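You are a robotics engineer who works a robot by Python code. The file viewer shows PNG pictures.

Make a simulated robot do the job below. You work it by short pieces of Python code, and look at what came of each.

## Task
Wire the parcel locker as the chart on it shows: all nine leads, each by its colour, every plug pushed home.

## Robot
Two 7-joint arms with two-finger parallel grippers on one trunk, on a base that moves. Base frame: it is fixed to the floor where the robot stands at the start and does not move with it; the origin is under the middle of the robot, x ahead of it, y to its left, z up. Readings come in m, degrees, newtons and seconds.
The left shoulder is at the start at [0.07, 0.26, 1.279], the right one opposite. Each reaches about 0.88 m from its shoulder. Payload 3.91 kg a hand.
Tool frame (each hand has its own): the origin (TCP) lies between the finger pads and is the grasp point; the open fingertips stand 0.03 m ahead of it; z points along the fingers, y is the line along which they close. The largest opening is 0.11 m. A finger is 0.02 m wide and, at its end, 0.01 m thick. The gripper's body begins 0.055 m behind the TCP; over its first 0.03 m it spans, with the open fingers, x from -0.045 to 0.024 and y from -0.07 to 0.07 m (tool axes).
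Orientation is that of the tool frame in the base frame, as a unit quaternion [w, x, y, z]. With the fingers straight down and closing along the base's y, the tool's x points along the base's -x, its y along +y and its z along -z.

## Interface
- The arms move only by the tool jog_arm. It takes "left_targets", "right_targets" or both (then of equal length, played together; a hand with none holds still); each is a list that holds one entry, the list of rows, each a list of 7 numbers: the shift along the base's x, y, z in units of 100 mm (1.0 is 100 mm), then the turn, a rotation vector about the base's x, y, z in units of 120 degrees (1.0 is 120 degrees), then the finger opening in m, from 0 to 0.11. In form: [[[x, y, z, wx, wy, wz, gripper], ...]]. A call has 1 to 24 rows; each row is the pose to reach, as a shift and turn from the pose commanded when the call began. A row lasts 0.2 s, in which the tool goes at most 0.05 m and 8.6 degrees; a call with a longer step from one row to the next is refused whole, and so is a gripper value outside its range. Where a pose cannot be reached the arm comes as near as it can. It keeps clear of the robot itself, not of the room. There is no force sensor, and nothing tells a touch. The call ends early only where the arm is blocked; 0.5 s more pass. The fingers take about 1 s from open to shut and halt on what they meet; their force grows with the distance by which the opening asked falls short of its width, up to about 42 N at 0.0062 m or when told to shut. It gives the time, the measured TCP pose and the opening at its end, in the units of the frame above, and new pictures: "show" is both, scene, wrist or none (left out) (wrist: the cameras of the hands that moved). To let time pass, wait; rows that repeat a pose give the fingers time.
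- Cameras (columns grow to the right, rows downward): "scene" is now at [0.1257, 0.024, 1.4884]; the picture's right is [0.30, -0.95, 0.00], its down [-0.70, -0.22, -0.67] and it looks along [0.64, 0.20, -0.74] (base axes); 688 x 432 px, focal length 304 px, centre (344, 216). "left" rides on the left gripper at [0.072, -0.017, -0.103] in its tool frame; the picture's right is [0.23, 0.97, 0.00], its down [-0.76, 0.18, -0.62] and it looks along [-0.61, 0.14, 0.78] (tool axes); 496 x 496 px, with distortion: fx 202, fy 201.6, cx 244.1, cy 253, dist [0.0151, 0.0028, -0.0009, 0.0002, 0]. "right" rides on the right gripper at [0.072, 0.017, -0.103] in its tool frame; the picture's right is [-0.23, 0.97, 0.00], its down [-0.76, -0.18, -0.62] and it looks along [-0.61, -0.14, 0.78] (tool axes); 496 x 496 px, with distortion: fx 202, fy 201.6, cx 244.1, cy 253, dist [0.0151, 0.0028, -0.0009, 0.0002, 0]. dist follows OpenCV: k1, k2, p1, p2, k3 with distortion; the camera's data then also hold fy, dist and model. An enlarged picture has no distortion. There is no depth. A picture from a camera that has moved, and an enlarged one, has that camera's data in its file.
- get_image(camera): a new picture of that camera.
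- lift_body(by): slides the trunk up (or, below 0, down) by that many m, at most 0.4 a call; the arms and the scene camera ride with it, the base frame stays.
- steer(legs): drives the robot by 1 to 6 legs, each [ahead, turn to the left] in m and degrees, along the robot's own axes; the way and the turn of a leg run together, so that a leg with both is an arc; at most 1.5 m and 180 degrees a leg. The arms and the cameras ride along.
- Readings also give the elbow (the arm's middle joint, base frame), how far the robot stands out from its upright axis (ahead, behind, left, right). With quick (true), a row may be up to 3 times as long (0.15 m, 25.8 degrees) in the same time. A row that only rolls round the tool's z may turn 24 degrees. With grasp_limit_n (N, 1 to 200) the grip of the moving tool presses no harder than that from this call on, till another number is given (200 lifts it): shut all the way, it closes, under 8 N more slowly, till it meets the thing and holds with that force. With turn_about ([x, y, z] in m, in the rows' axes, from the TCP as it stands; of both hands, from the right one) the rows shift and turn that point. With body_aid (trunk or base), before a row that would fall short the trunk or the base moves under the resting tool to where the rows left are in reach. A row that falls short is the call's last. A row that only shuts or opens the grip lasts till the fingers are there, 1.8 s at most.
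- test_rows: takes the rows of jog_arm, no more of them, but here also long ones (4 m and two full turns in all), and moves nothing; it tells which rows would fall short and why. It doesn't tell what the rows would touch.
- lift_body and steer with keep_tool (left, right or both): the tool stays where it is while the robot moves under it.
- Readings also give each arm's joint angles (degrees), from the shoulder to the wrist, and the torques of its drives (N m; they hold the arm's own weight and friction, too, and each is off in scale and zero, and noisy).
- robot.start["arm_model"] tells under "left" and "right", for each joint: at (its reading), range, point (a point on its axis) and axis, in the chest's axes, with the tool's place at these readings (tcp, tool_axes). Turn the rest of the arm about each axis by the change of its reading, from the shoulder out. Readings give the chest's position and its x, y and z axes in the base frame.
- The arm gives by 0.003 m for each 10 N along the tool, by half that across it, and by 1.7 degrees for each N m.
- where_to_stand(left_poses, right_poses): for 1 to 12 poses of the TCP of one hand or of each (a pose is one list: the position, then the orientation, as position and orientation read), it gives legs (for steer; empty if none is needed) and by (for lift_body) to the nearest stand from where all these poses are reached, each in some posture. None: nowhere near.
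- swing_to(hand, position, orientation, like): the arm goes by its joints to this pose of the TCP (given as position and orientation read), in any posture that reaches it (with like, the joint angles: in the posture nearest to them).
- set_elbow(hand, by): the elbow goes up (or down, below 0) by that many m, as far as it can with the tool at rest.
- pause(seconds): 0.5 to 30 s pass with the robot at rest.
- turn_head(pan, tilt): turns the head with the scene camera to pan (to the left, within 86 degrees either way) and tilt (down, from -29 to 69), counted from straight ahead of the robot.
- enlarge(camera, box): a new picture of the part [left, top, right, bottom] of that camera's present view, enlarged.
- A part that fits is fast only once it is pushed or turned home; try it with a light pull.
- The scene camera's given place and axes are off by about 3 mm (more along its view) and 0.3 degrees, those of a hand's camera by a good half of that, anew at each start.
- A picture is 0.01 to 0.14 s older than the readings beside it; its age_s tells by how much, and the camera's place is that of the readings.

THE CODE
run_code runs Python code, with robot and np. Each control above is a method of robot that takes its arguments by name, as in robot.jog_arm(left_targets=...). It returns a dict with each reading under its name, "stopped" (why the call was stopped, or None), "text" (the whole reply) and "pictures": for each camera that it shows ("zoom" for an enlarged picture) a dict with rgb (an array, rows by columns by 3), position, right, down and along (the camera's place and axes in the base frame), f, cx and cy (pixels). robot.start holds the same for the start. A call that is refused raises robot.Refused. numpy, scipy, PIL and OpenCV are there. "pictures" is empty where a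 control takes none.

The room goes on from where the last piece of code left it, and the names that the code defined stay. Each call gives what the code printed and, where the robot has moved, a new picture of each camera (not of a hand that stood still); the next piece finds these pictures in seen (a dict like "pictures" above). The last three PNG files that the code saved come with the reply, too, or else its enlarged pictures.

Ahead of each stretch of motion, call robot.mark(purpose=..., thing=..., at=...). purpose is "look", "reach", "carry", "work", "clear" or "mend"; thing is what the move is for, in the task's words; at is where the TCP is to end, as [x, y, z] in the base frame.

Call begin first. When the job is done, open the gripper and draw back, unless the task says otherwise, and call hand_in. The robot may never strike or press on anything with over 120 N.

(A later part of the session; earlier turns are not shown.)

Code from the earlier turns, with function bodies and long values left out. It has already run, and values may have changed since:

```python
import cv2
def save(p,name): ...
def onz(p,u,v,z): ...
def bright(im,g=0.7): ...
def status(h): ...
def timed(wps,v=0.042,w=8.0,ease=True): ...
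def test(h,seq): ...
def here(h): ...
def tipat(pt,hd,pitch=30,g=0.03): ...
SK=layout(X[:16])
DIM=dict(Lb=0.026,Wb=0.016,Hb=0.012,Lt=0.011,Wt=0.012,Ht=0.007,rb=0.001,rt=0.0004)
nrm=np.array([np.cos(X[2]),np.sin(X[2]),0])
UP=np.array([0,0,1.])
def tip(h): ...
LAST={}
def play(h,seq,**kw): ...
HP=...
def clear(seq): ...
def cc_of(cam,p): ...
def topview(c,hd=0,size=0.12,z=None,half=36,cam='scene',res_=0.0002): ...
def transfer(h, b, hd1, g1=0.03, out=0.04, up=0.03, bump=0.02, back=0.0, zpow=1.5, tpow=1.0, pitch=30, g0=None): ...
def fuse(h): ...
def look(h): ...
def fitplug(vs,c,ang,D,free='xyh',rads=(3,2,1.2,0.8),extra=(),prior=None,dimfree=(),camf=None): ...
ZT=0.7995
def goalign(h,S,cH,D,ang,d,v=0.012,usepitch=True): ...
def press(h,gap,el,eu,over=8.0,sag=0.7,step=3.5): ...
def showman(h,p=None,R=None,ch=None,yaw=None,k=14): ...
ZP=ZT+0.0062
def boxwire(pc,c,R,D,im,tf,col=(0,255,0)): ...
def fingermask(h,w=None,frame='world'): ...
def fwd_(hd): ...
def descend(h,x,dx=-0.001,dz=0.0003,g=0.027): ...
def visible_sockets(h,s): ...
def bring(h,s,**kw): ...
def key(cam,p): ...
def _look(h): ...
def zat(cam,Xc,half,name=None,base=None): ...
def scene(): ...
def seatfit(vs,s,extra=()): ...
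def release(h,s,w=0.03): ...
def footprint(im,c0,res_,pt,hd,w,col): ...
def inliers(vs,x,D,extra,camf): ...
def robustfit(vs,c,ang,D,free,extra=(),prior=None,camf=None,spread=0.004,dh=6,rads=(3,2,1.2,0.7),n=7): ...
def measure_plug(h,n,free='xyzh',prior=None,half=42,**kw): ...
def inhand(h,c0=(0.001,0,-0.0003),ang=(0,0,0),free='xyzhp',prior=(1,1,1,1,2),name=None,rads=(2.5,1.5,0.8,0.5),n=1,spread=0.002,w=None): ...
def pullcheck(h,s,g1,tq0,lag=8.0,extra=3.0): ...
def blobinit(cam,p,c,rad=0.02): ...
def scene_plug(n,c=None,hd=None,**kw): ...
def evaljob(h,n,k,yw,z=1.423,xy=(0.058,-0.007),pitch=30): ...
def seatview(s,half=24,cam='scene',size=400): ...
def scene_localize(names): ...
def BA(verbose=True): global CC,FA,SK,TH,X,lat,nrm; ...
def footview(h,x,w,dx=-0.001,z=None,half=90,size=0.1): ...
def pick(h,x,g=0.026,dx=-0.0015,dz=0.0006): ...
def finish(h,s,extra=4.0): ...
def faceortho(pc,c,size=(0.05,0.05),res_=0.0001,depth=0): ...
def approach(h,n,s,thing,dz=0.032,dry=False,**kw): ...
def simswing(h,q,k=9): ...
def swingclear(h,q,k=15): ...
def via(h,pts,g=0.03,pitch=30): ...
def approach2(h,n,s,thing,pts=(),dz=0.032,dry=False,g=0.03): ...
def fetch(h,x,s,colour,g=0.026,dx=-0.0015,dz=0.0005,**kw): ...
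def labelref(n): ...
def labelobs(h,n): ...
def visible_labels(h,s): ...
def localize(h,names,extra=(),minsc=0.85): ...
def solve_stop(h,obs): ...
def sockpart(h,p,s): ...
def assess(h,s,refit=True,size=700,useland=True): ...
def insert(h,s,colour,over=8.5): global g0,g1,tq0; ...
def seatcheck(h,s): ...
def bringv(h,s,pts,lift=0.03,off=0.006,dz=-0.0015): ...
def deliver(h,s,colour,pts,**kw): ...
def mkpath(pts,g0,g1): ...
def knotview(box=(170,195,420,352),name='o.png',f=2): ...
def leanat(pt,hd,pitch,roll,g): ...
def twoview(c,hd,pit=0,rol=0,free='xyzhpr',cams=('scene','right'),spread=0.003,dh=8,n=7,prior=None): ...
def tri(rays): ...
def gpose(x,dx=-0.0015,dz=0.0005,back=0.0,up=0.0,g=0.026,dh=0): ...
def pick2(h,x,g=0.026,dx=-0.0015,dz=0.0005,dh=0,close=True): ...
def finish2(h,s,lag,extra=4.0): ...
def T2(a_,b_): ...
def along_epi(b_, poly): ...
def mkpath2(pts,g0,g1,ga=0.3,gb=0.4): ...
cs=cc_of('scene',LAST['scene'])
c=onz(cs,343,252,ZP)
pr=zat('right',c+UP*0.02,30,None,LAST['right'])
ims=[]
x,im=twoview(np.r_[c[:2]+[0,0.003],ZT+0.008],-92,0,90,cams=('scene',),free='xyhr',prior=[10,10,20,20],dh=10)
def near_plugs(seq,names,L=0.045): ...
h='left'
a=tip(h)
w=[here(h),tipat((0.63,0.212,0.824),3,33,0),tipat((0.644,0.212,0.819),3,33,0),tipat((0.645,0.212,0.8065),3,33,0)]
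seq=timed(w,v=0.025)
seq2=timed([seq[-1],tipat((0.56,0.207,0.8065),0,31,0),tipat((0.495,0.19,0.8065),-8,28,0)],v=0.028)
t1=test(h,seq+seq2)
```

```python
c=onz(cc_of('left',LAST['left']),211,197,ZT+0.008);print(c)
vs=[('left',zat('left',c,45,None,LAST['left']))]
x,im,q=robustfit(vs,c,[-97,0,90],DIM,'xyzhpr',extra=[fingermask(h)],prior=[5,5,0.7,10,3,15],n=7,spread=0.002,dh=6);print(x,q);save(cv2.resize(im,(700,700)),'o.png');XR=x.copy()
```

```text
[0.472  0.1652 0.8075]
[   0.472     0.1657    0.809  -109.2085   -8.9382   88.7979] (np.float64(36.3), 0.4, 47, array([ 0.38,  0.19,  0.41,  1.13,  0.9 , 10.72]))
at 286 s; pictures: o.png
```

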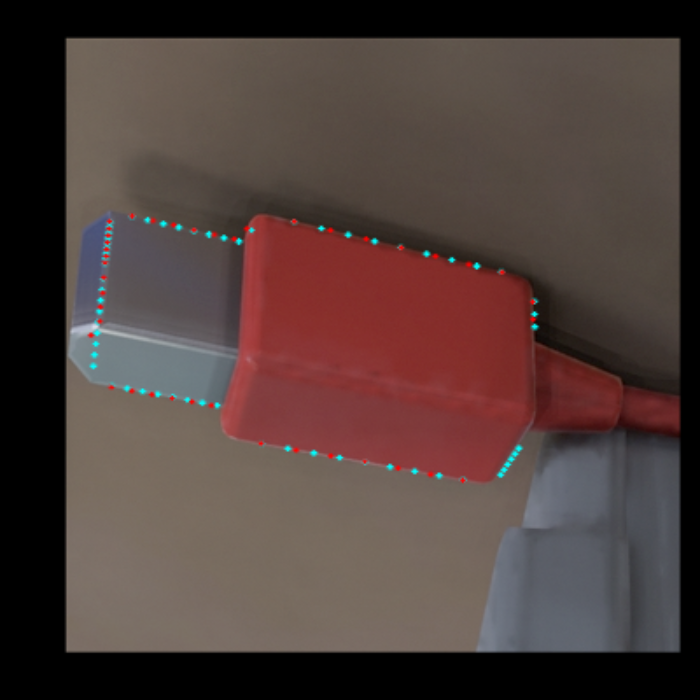

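```python
a=tip(h);HT=-15
w=[here(h),tipat(a+[0.008,0,0.008],-9,28,0),tipat(a+[0.0,-0.008,0.03],-11,28,0),tipat((0.452,0.171,0.834),HT,28,0),tipat((0.444,0.173,0.8105),HT,28,0)]
seq=timed(w,v=0.022);t1=test(h,seq);print(len(seq),t1)
if 'every row' in t1:
    robot.mark(purpose="mend",thing="red plug, tipped flat",at=tipat((0.475,0.165,0.815),HT,28)[0].tolist())
    play(h,seq);status(h);scene();knotview((290,255,380,335),'r.png',2)
    zl=zat(h,tip(h),70,None,LAST[h]);save(cv2.resize(bright(zl['rgb']),None,fx=1.6,fy=1.6),'o.png')
```

```text
7 every row is in reach
  err mm fwd/left/up: cam [ 0.4 -1.   0.4] reading [ 0.6 -1.4  0.1] rot [-0.15  0.06 -0.15] w 0.0002
left tcp [0.4305 0.1756 0.8374] tip [0.4441 0.1719 0.8109] head/pitch/roll [-15.15  27.94  -0.15] w 0.0002 q [50.9, 28.5, -118.8, 100.8, -8.1, -55.5, 103.8] chest [ 0.0594 -0.0056  1.4231] 6.67 t 288.1
at 288 s; pictures: scene, left, r.png, o.png
```

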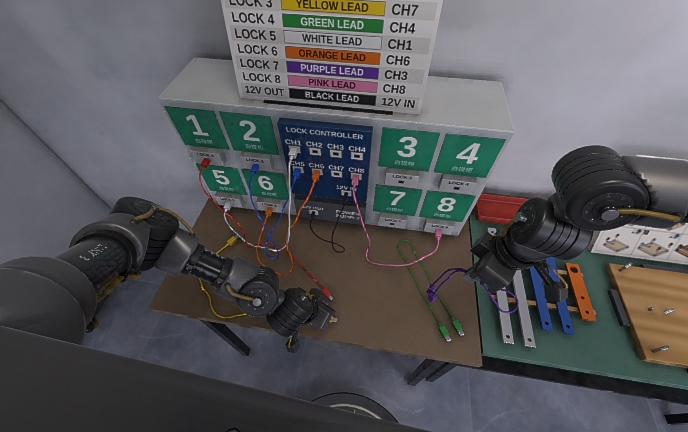

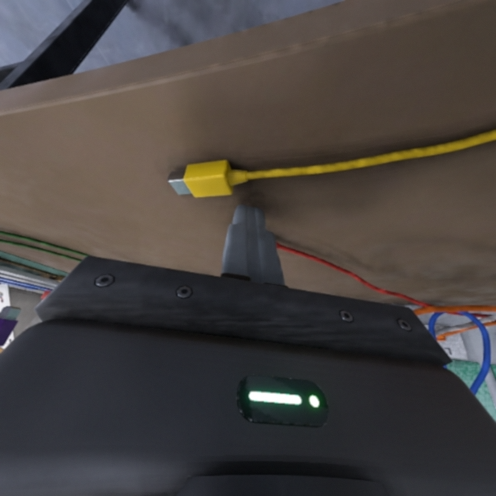

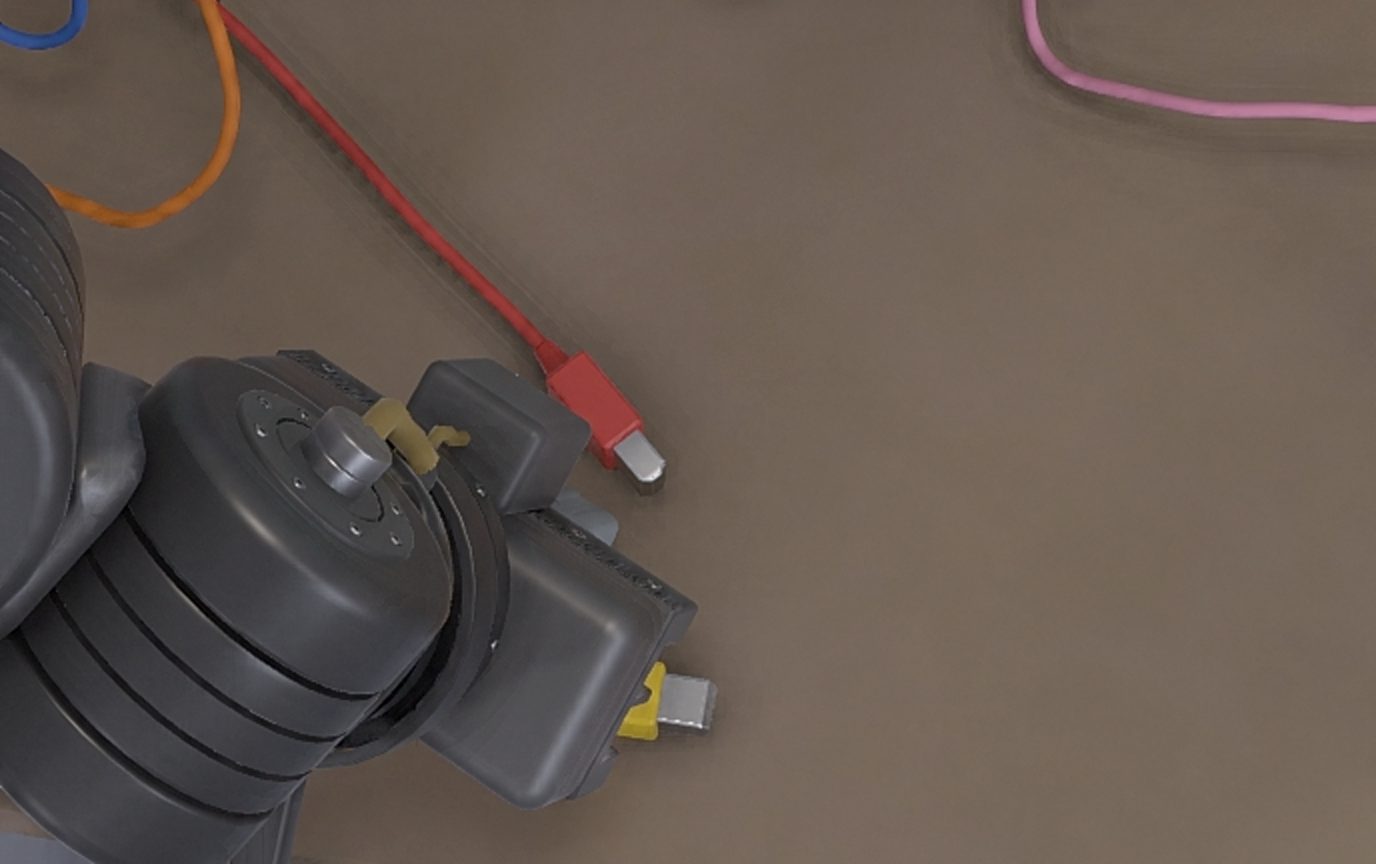

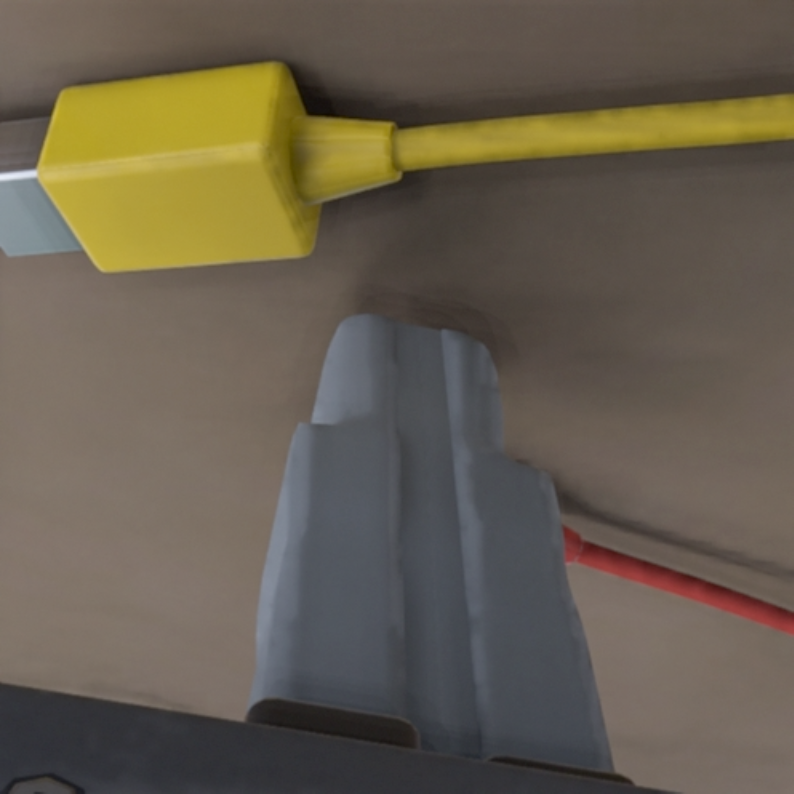

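```python
cs=cc_of('scene',LAST['scene']);c=onz(cs,326.5,292.5,ZT+0.008);print(c)
x,im=twoview(c,-124,0,90,cams=('scene',),free='xyh',dh=8);XR=x.copy();save(im,'g.png')
HT=x[3]+90;fh=fwd_(HT);c=np.r_[x[:2],0]+0.001*fwd_(x[3])
# front corner of the fingertips is 8.8 mm ahead of and 4.7 mm above the tip centre
p_a=c-fh*(0.006+0.0088+0.006)+UP*(ZT+0.0078);p_b=c-fh*(0.006+0.0088)+UP*(ZT+0.0082);p_c=c-fh*(0.006+0.0088-0.012)+UP*(ZT+0.015);p_d=c-fh*(0.006+0.0088-0.019)+UP*(ZT+0.024)
seq=timed([here(h),tipat(p_a,HT,28,0)],v=0.02)+[tipat(p_b,HT,28,0),tipat((p_b+p_c)/2,HT,28,0),tipat(p_c,HT,28,0),tipat(p_d,HT,28,0),tipat(p_d+UP*0.015-0.01*fh,HT,28,0)]
t1=test(h,seq);print(len(seq),t1)
if 'every row' in t1 and abs(x[3]+124)<15 and np.linalg.norm(x[:2]-[0.487,0.182])<0.015:
    play(h,seq);status(h);scene();knotview((290,255,380,335),'r.png',2)
    zl=zat(h,np.r_[c[:2],ZP],60,None,LAST[h]);save(cv2.resize(bright(zl['rgb']),None,fx=1.6,fy=1.6),'o.png')
```

```text
[0.4807 0.1792 0.8075]
   [0.4793 0.1787 0.8075] [-122.3    0.    90. ] (np.float64(29.4), 0.37, 38, array([0.09, 0.1 , 0.21]))
9 every row is in reach
  err mm fwd/left/up: cam [-1.5  0.9 -0.4] reading [-0.9  0.4 -0.3] rot [0.02 0.18 0.3 ] w 0.0002
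left tcp [0.4611 0.19   0.8646] tip [0.473  0.1826 0.838 ] head/pitch/roll [-31.98  27.82   0.02] w 0.0002 q [57.9, 32.4, -118.9, 101.7, -12.7, -41.7, 92.1] chest [ 0.0597 -0.0053  1.4218] 6.67 t 290.4
at 290 s; pictures: scene, left, g.png, r.png, o.png
```

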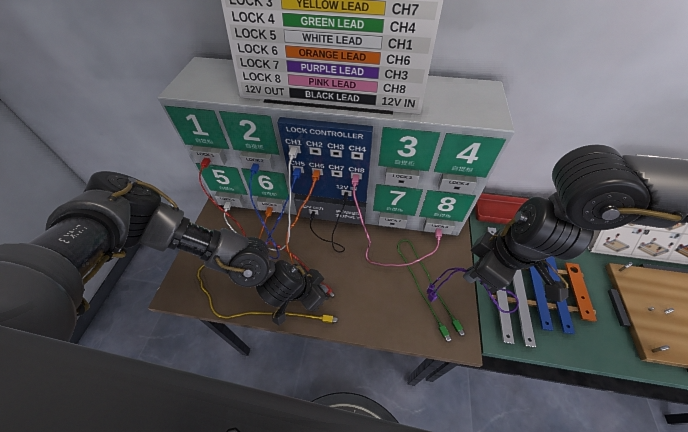

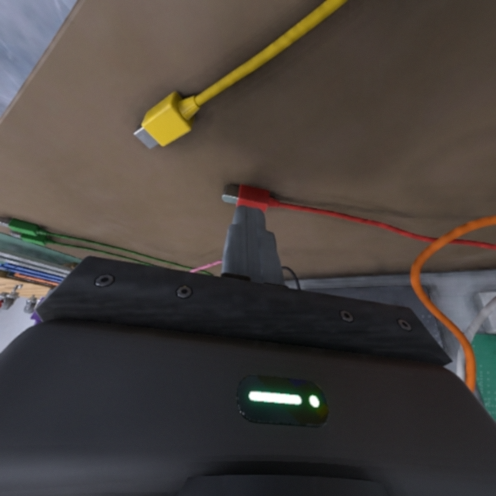

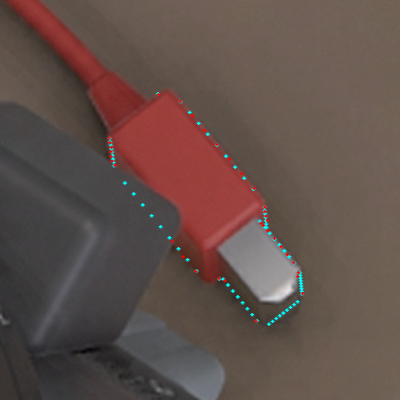

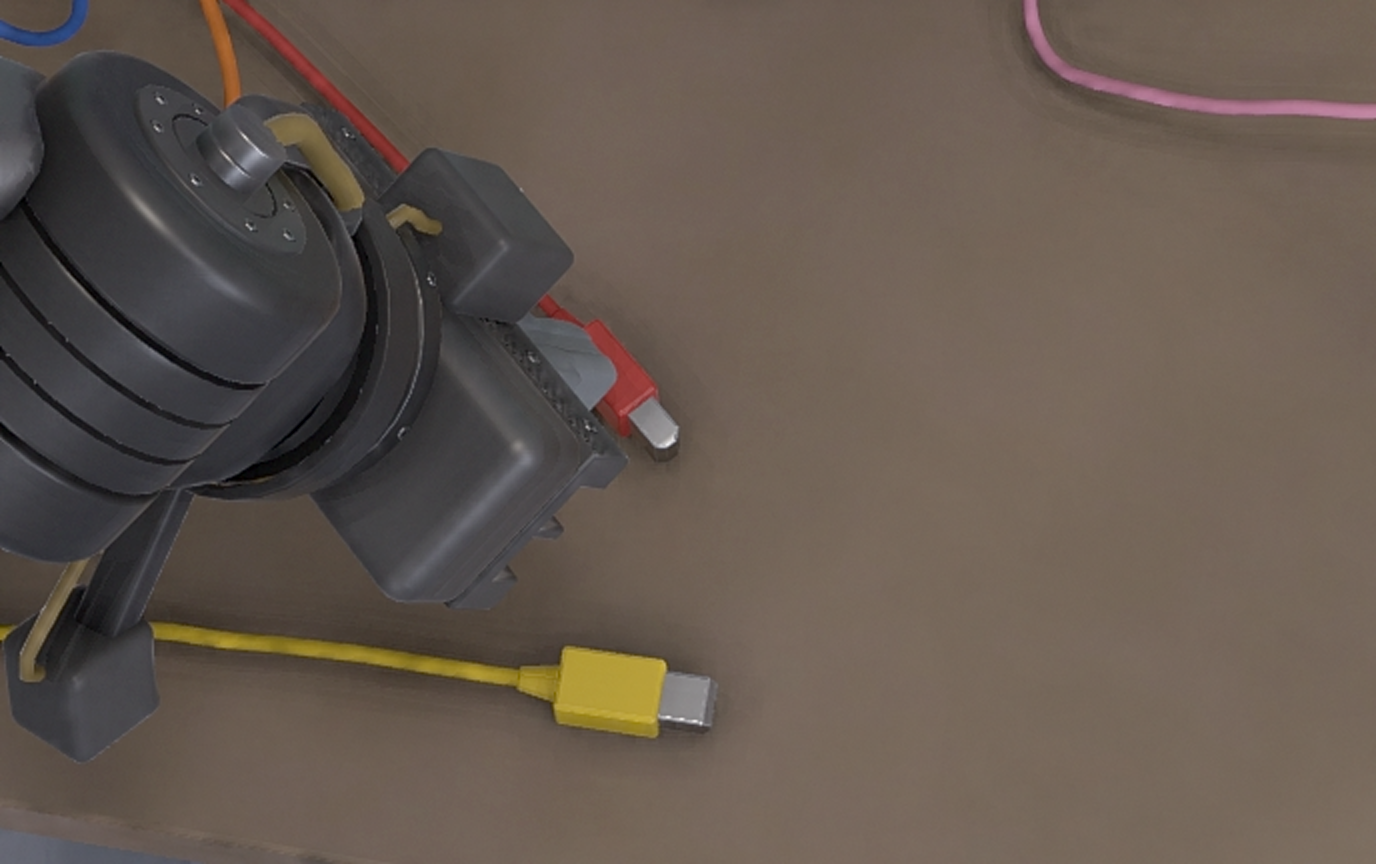

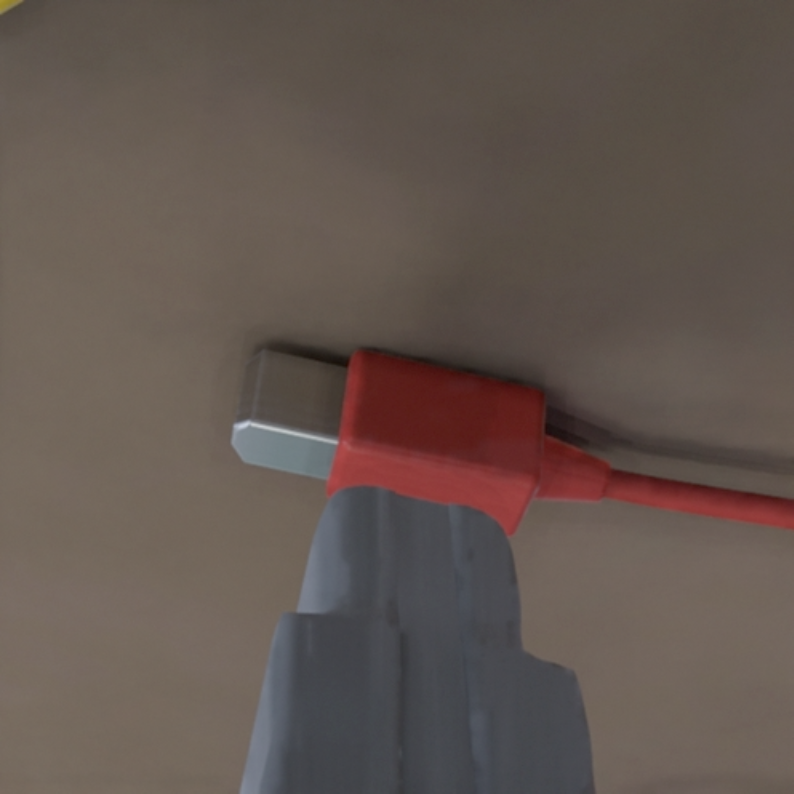

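```python
vs=[('left',zat('left',np.array([0.486,0.177,0.8075]),45,None,LAST['left'])),('scene',zat('scene',np.array([0.486,0.177,0.8075]),24,None,LAST['scene']))]
x,im,q=robustfit(vs[:1],np.array([0.486,0.177,0.8075]),[-121,0,90],DIM,'xyh',extra=[fingermask(h)],n=7,spread=0.002,dh=5);print(x,q);save(im,'o.png');XR=x.copy()
c=x[:3].copy();a=tip(h)
for hg,pg in ((-110,5),(-110,20)):
  for e,he,ro in (((0.475,0.16),-75,-46),((0.465,0.16),-60,-46),((0.46,0.17),-90,-46)):
    w=mkpath([(c+UP*0.03,hg,pg)],0.0,0.026)
    w2_=[tipat(c-UP*0.001,hg,pg),leanat(np.r_[e,ZT+0.016],he,pg,ro,0)]
    seq=timed(w+w2_);print(hg,pg,e,he,clear(seq),test(h,seq)[:130])
```

```text
[   0.4863    0.1781    0.8075 -122.2965    0.       90.    ] (np.float64(25.2), 0.32, 32, array([0.06, 0.06, 0.3 ]))
-110 5 (0.475, 0.16) -75 hand clears face 2 mm, table 23 mm left hand would fall short: row 18, 19, 20 (row 18: joint 3 at its end (1 is at the shoulder); short by 0.002 m and 6.0 degrees; t
-110 5 (0.465, 0.16) -60 hand clears face 27 mm, table 23 mm every row is in reach
-110 5 (0.46, 0.17) -90 hand clears face 11 mm, table 23 mm left hand would fall short: row 17, 18, 19 (row 17: joint 3 at its end (1 is at the shoulder); short by 0.001 m and 6.0 degrees; t
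-110 20 (0.475, 0.16) -75 hand clears face 19 mm, table 15 mm every row is in reach
-110 20 (0.465, 0.16) -60 hand clears face 56 mm, table 15 mm every row is in reach
-110 20 (0.46, 0.17) -90 hand clears face 11 mm, table 15 mm left hand would fall short: row 18, 19 (row 18: joint 3 at its end (1 is at the shoulder); short by 0.001 m and 7.0 degrees; anoth
at 290 s; pictures: scene, o.png
```

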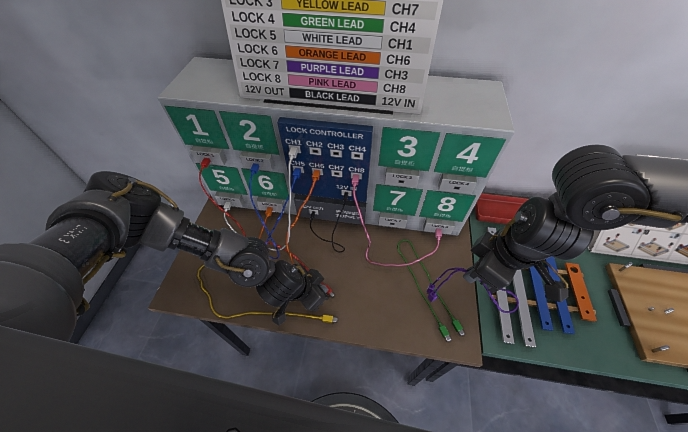

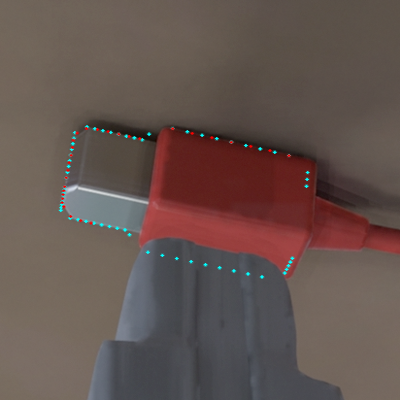

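```python
HT=XR[3]+90;fh=fwd_(HT);c=np.r_[XR[:2],0]-0.002*fwd_(XR[3])
hov=c+fh*(0.0032+0.0088)+UP*(ZT+0.016+0.0047+0.003)
play(h,timed([here(h),tipat(hov+UP*0.004,HT,28,0),tipat(hov,HT,28,0)],v=0.012));status(h)
p=zat('left',np.r_[c[:2],0.81],40,None,LAST['left'])
x,im,q=robustfit([('left',p)],np.r_[c[:2],0.8075],[XR[3],0,90],DIM,'xyh',extra=[fingermask(h)],n=5,spread=0.001,dh=3);print(x,q)
t_=tip(h);print('corner rel. plug centre fwd mm',((t_-x[:3])@fh-0.0088)*1000,'above top',(t_[2]-0.0047-ZT-0.016)*1000)
save(np.hstack([cv2.resize(im,(700,700)),cv2.resize(bright(p['rgb']),(700,700))]),'o.png')
```

```text
err mm fwd/left/up: cam [0.8 0.  0.5] reading [ 0.9 -0.4  1.3] rot [ 0.37 -0.14 -0.33] w 0.0002
left tcp [0.4863 0.1805 0.8502] tip [0.4983 0.173  0.8237] head/pitch/roll [-32.63  28.14   0.37] w 0.0002 q [57.7, 29.0, -118.8, 95.2, -12.7, -37.9, 92.1] chest [ 0.0588 -0.0068  1.4225] 6.67 t 291.8
[   0.489     0.1781    0.8075 -122.1549    0.       90.    ] (np.float64(28.8), 0.52, 37, array([0.06, 0.06, 0.27]))
corner rel. plug centre fwd mm 1.779102789994878 above top 3.5336775765719834
at 292 s; pictures: scene, left, o.png
```

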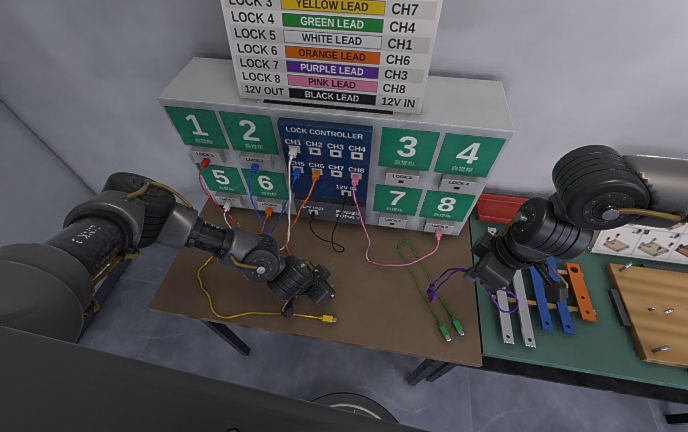

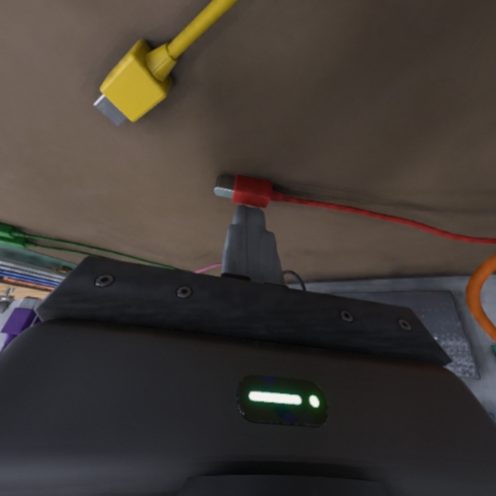

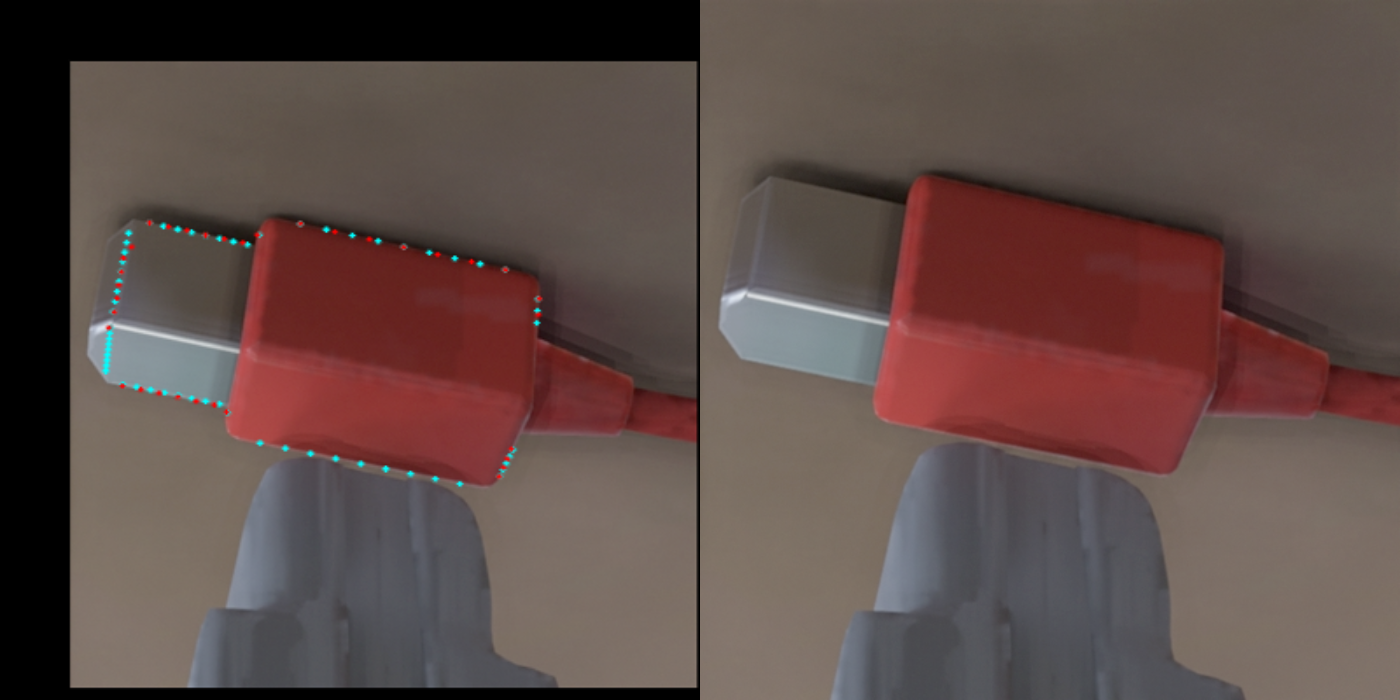

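```python
b0=t_+fh*0.0015-UP*0.0048
arc=[(0,0),(0.0035,0.0),(0.007,-0.0004),(0.012,-0.0029),(0.0155,-0.0056),(0.022,-0.002),(0.022,0.012)]
seq=[tipat(b0+UP*0.0015,HT,28,0)]+[tipat(b0+fh*a_+UP*b_,HT,28,0) for a_,b_ in arc]
play(h,seq);status(h)
p=zat('left',np.r_[c[:2],0.806]+0.012*fh,50,None,LAST['left']);save(cv2.resize(bright(p['rgb']),(800,800)),'o.png')
```

```text
err mm fwd/left/up: cam [ 1.2  0.5 -1.8] reading [ 1.7  0.5 -2.1] rot [-0.04  0.03  0.18] w 0.0002
left tcp [0.5075 0.1678 0.8557] tip [0.5194 0.1603 0.8292] head/pitch/roll [-32.12  27.97  -0.04] w 0.0002 q [59.1, 26.5, -117.0, 92.5, -16.8, -36.2, 95.5] chest [ 0.0584 -0.0066  1.4225] 6.67 t 293.8
at 294 s; pictures: scene, left, o.png
```

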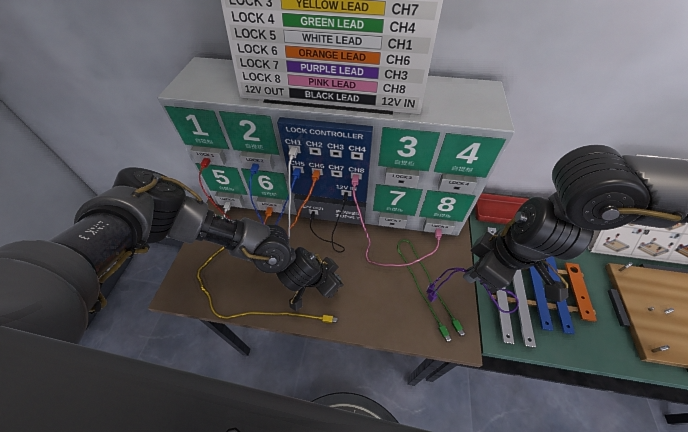

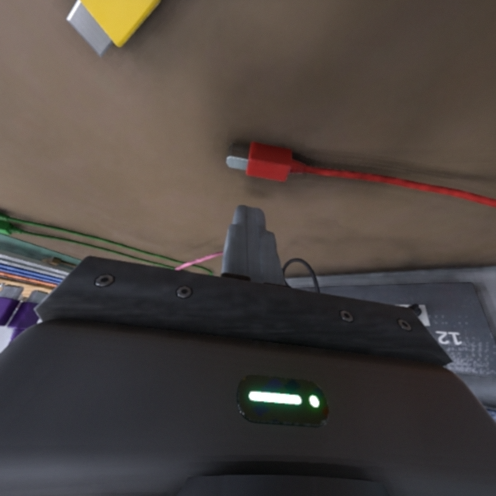

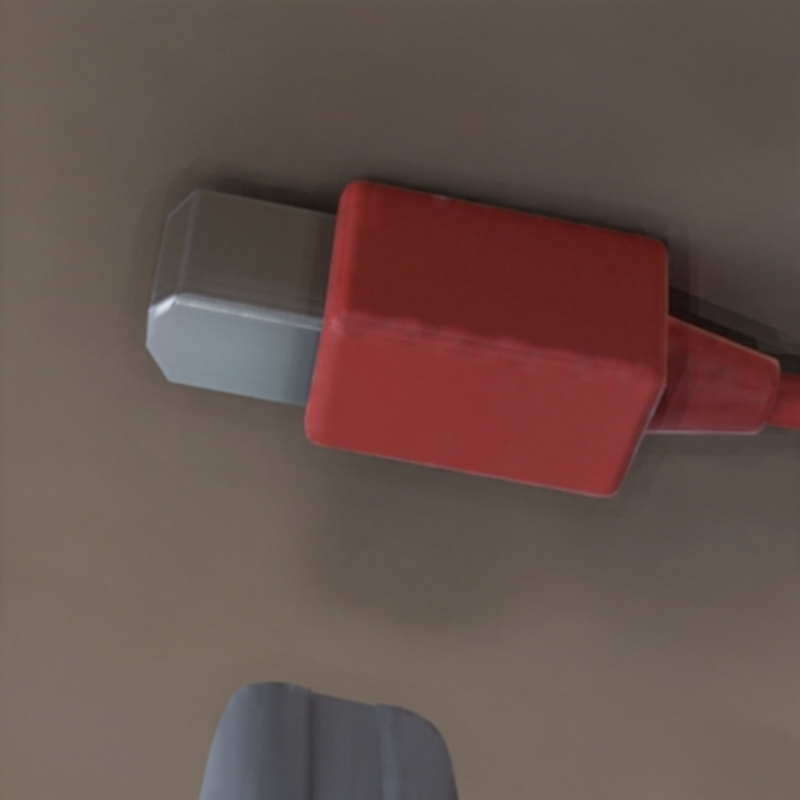

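```python
x2,im,q=robustfit([('left',p)],np.r_[x[:2],0.8075],[x[3],0,90],DIM,'xyh',extra=[fingermask(h)],n=9,spread=0.003,dh=3);print(x2,q,'moved fwd/along',(x2[:3]-x[:3])@fh*1000,(x2[:3]-x[:3])@fwd_(x[3])*1000)
x3,im,q=robustfit([('left',p)],x2[:3],x2[3:6],DIM,'xyzhpr',extra=[fingermask(h)],n=1,prior=[3,3,0.5,3,3,15]);print(x3,q)
save(cv2.resize(im,(700,700)),'o.png');print(DIM)
scene();knotview((195,215,300,290),'r.png',2)
```

```text
[   0.4928    0.1816    0.8075 -118.3462    0.       90.    ] (np.float64(31.5), 0.63, 44, array([0.06, 0.06, 0.21])) moved fwd/along 1.3377979640398034 -4.964226160622147
[   0.4937    0.1813    0.8065 -118.495    -0.2292   87.5565] (np.float64(35.9), 0.42, 46, array([0.26, 0.11, 0.3 , 0.96, 1.13, 1.41]))
{'Lb': 0.0258, 'Wb': 0.016, 'Hb': 0.0123, 'Lt': 0.0114, 'Wt': 0.012, 'Ht': 0.008, 'rb': 0.001, 'rt': 0.0004}
at 294 s; pictures: o.png, r.png
```

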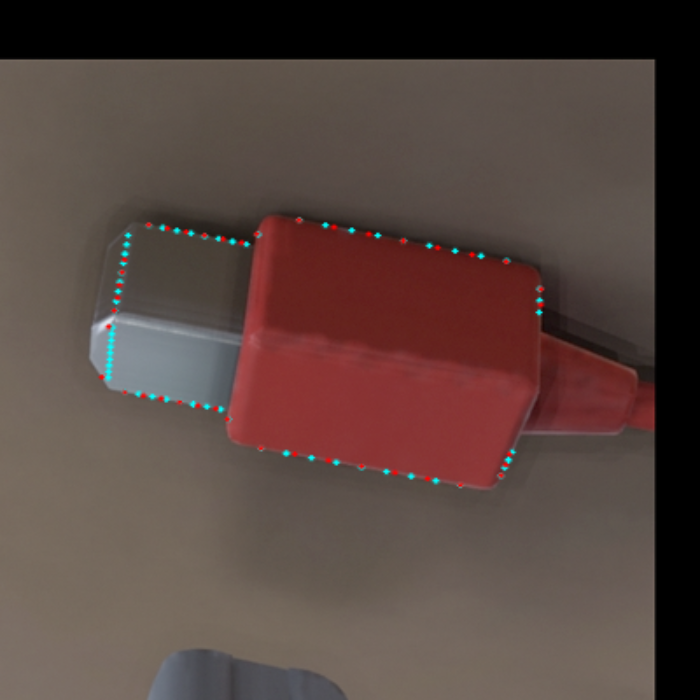

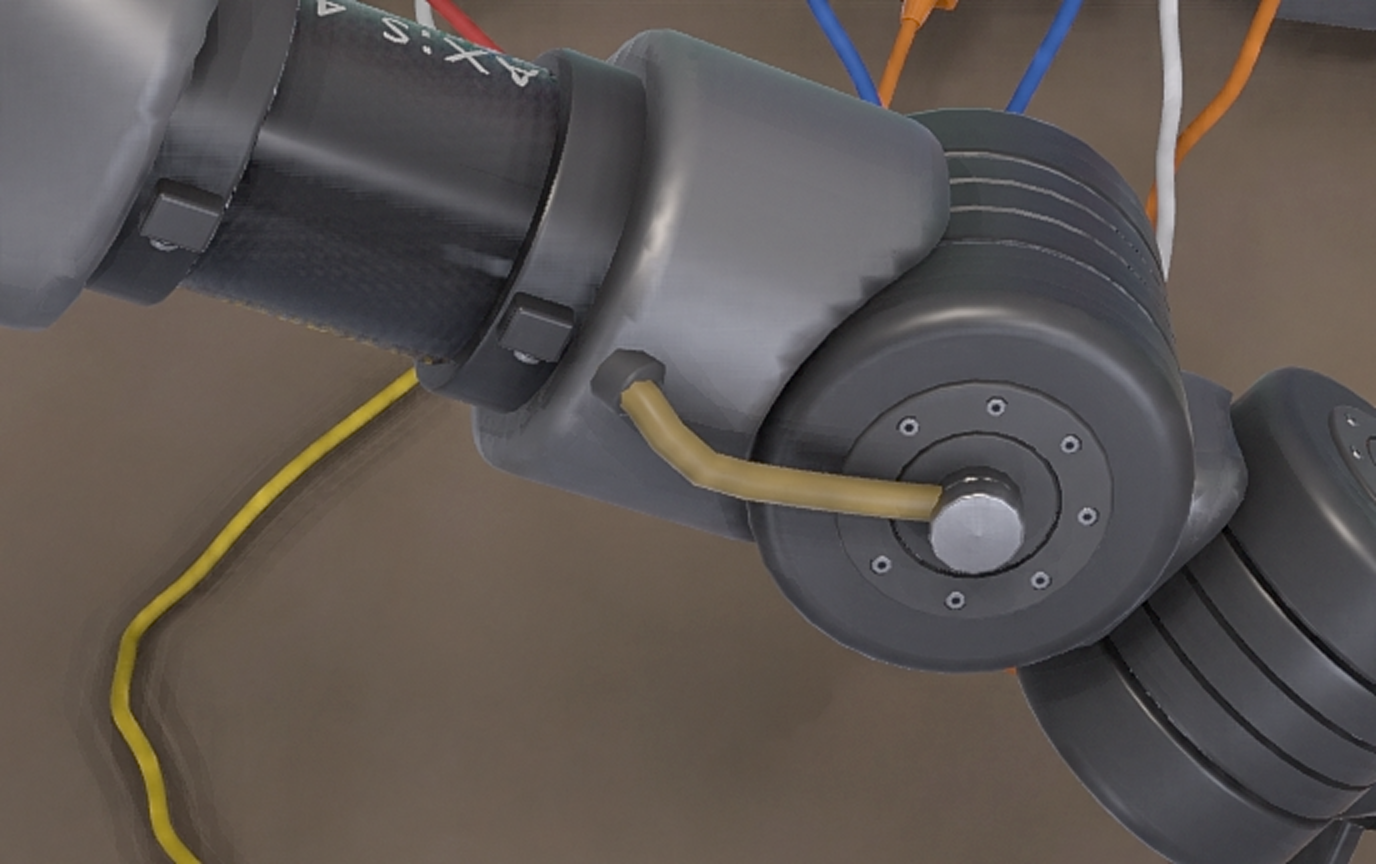

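```python
HT=x2[3]+90;fh=fwd_(HT);c=np.r_[(x2[:2]+x3[:2])/2,0]
b0=c+fh*(-0.0038+0.0088)+UP*(ZT+0.016+0.0047)
play(h,timed([here(h),tipat(b0+UP*0.009,HT,28,0),tipat(b0+UP*0.003,HT,28,0)],v=0.014))
p=zat('left',np.r_[c[:2],0.81],40,None,LAST['left'])
x,im,q=robustfit([('left',p)],np.r_[c[:2],0.8075],[x2[3],0,90],DIM,'xyh',extra=[fingermask(h)],n=5,spread=0.001,dh=3);print(x,q)
t_=tip(h);off=((t_-x[:3])@fh-0.0088);print('corner rel. plug centre fwd mm',off*1000,'above top',(t_[2]-0.0047-ZT-0.016)*1000)
if abs(off+0.0038)<0.003:
    b1=np.r_[t_[:2],ZT+0.016+0.0047-0.0018]+fh*(-0.0042-off)
    arc=[(0,0.001),(0,0),(0.004,-0.0002),(0.0078,-0.0009),(0.0137,-0.0008),(0.0188,-0.0021),(0.0234,-0.0048),(0.026,-0.007)]
    play(h,[tipat(b1-fh*a_+UP*b_,HT,28,0) for a_,b_ in arc]);status(h)
p2_=zat('left',tip(h),60,None,LAST['left']);save(np.hstack([cv2.resize(im,(700,700)),cv2.resize(bright(p2_['rgb']),(700,700))]),'o.png')
scene();knotview((290,255,380,335),'r.png',1.6)
```

```text
err mm fwd/left/up: cam [-0.9 -0.3  0.8] reading [-0.5 -0.2  0.9] rot [-0.08  0.13 -0.22] w 0.0002
[   0.4924    0.1817    0.8075 -118.687     0.       90.    ] (np.float64(25.6), 0.45, 32, array([0.06, 0.06, 0.28]))
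corner rel. plug centre fwd mm -3.9573237302086066 above top 3.740705674415548
  err mm fwd/left/up: cam [ 0.4 -0.6 -0.6] reading [ 0.9 -1.3 -1.6] rot [-0.04 -0.06 -0.06] w 0.0002
left tcp [0.4612 0.1976 0.8372] tip [0.4736 0.1909 0.8108] head/pitch/roll [-28.41  28.06  -0.04] w 0.0002 q [54.7, 31.6, -119.7, 97.1, -7.8, -41.2, 91.4] chest [ 0.059  -0.0071  1.4229] 6.66 t 296.9
at 298 s; pictures: scene, left, o.png, r.png
```

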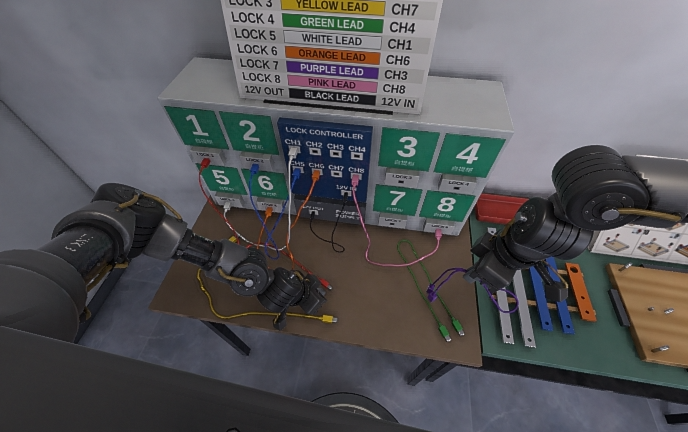

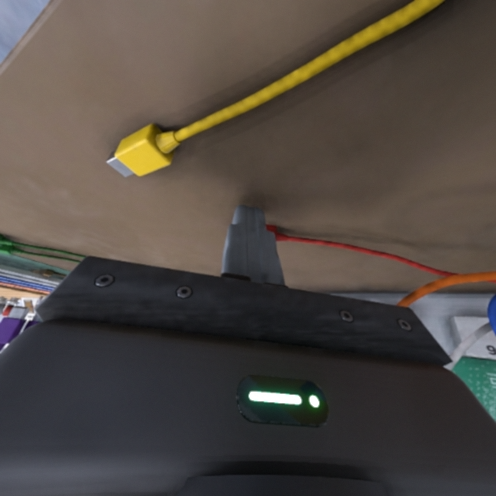

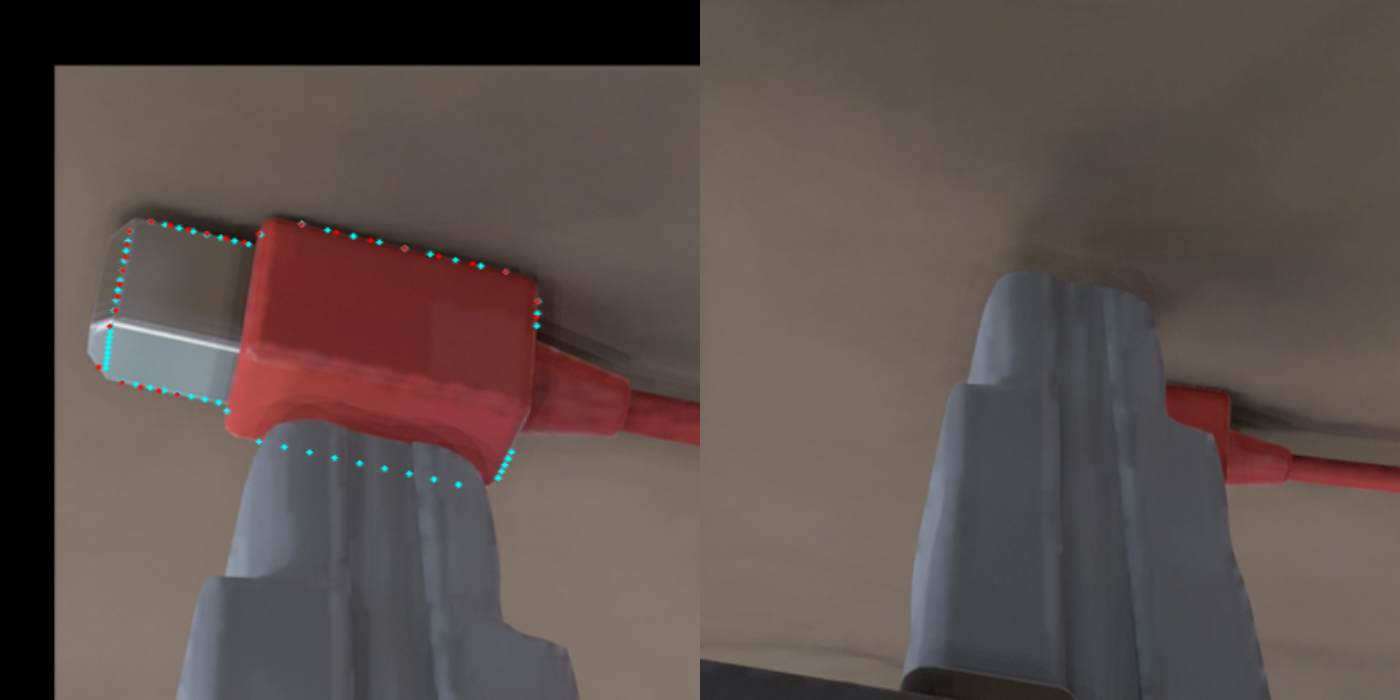

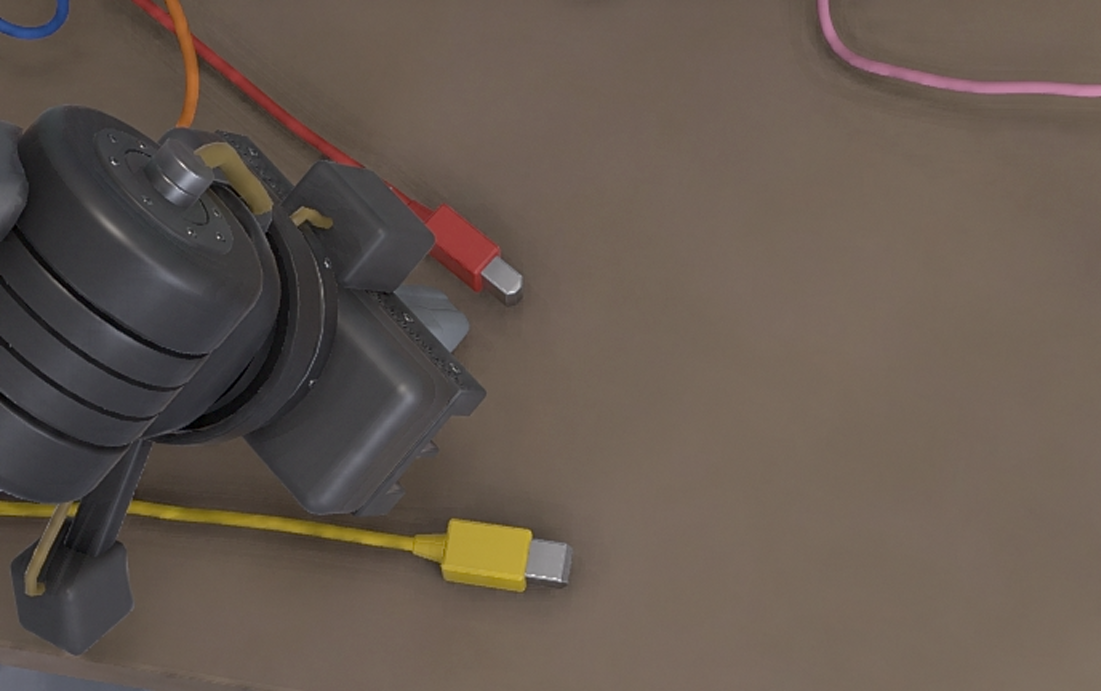

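```python
p=scene();look('left');look('right')
from PIL import Image
Image.fromarray(p['rgb']).resize((1376,864),Image.LANCZOS).save('a.png')
Image.fromarray(LAST['left']['rgb']).resize((992,992),Image.LANCZOS).save('b.png')
Image.fromarray(LAST['right']['rgb']).resize((992,992),Image.LANCZOS).save('c.png')
status('left');status('right')
```

```text
left tcp [0.4611 0.1977 0.8373] tip [0.4735 0.191  0.8108] head/pitch/roll [-28.4   28.07  -0.04] w 0.0002 q [54.7, 31.6, -119.7, 97.1, -7.8, -41.2, 91.4] chest [ 0.059  -0.0071  1.4229] 6.66 t 296.9
right tcp [ 0.5092 -0.1357  1.0844] tip [ 0.5114 -0.1299  1.0551] head/pitch/roll [69.98 11.96 -0.04] w 0.0031 q [85.0, 36.2, -100.8, 123.3, -69.2, -15.4, 110.8] chest [ 0.059  -0.0071  1.4229] 6.66 t 296.9
at 298 s; pictures: a.png, b.png, c.png
```

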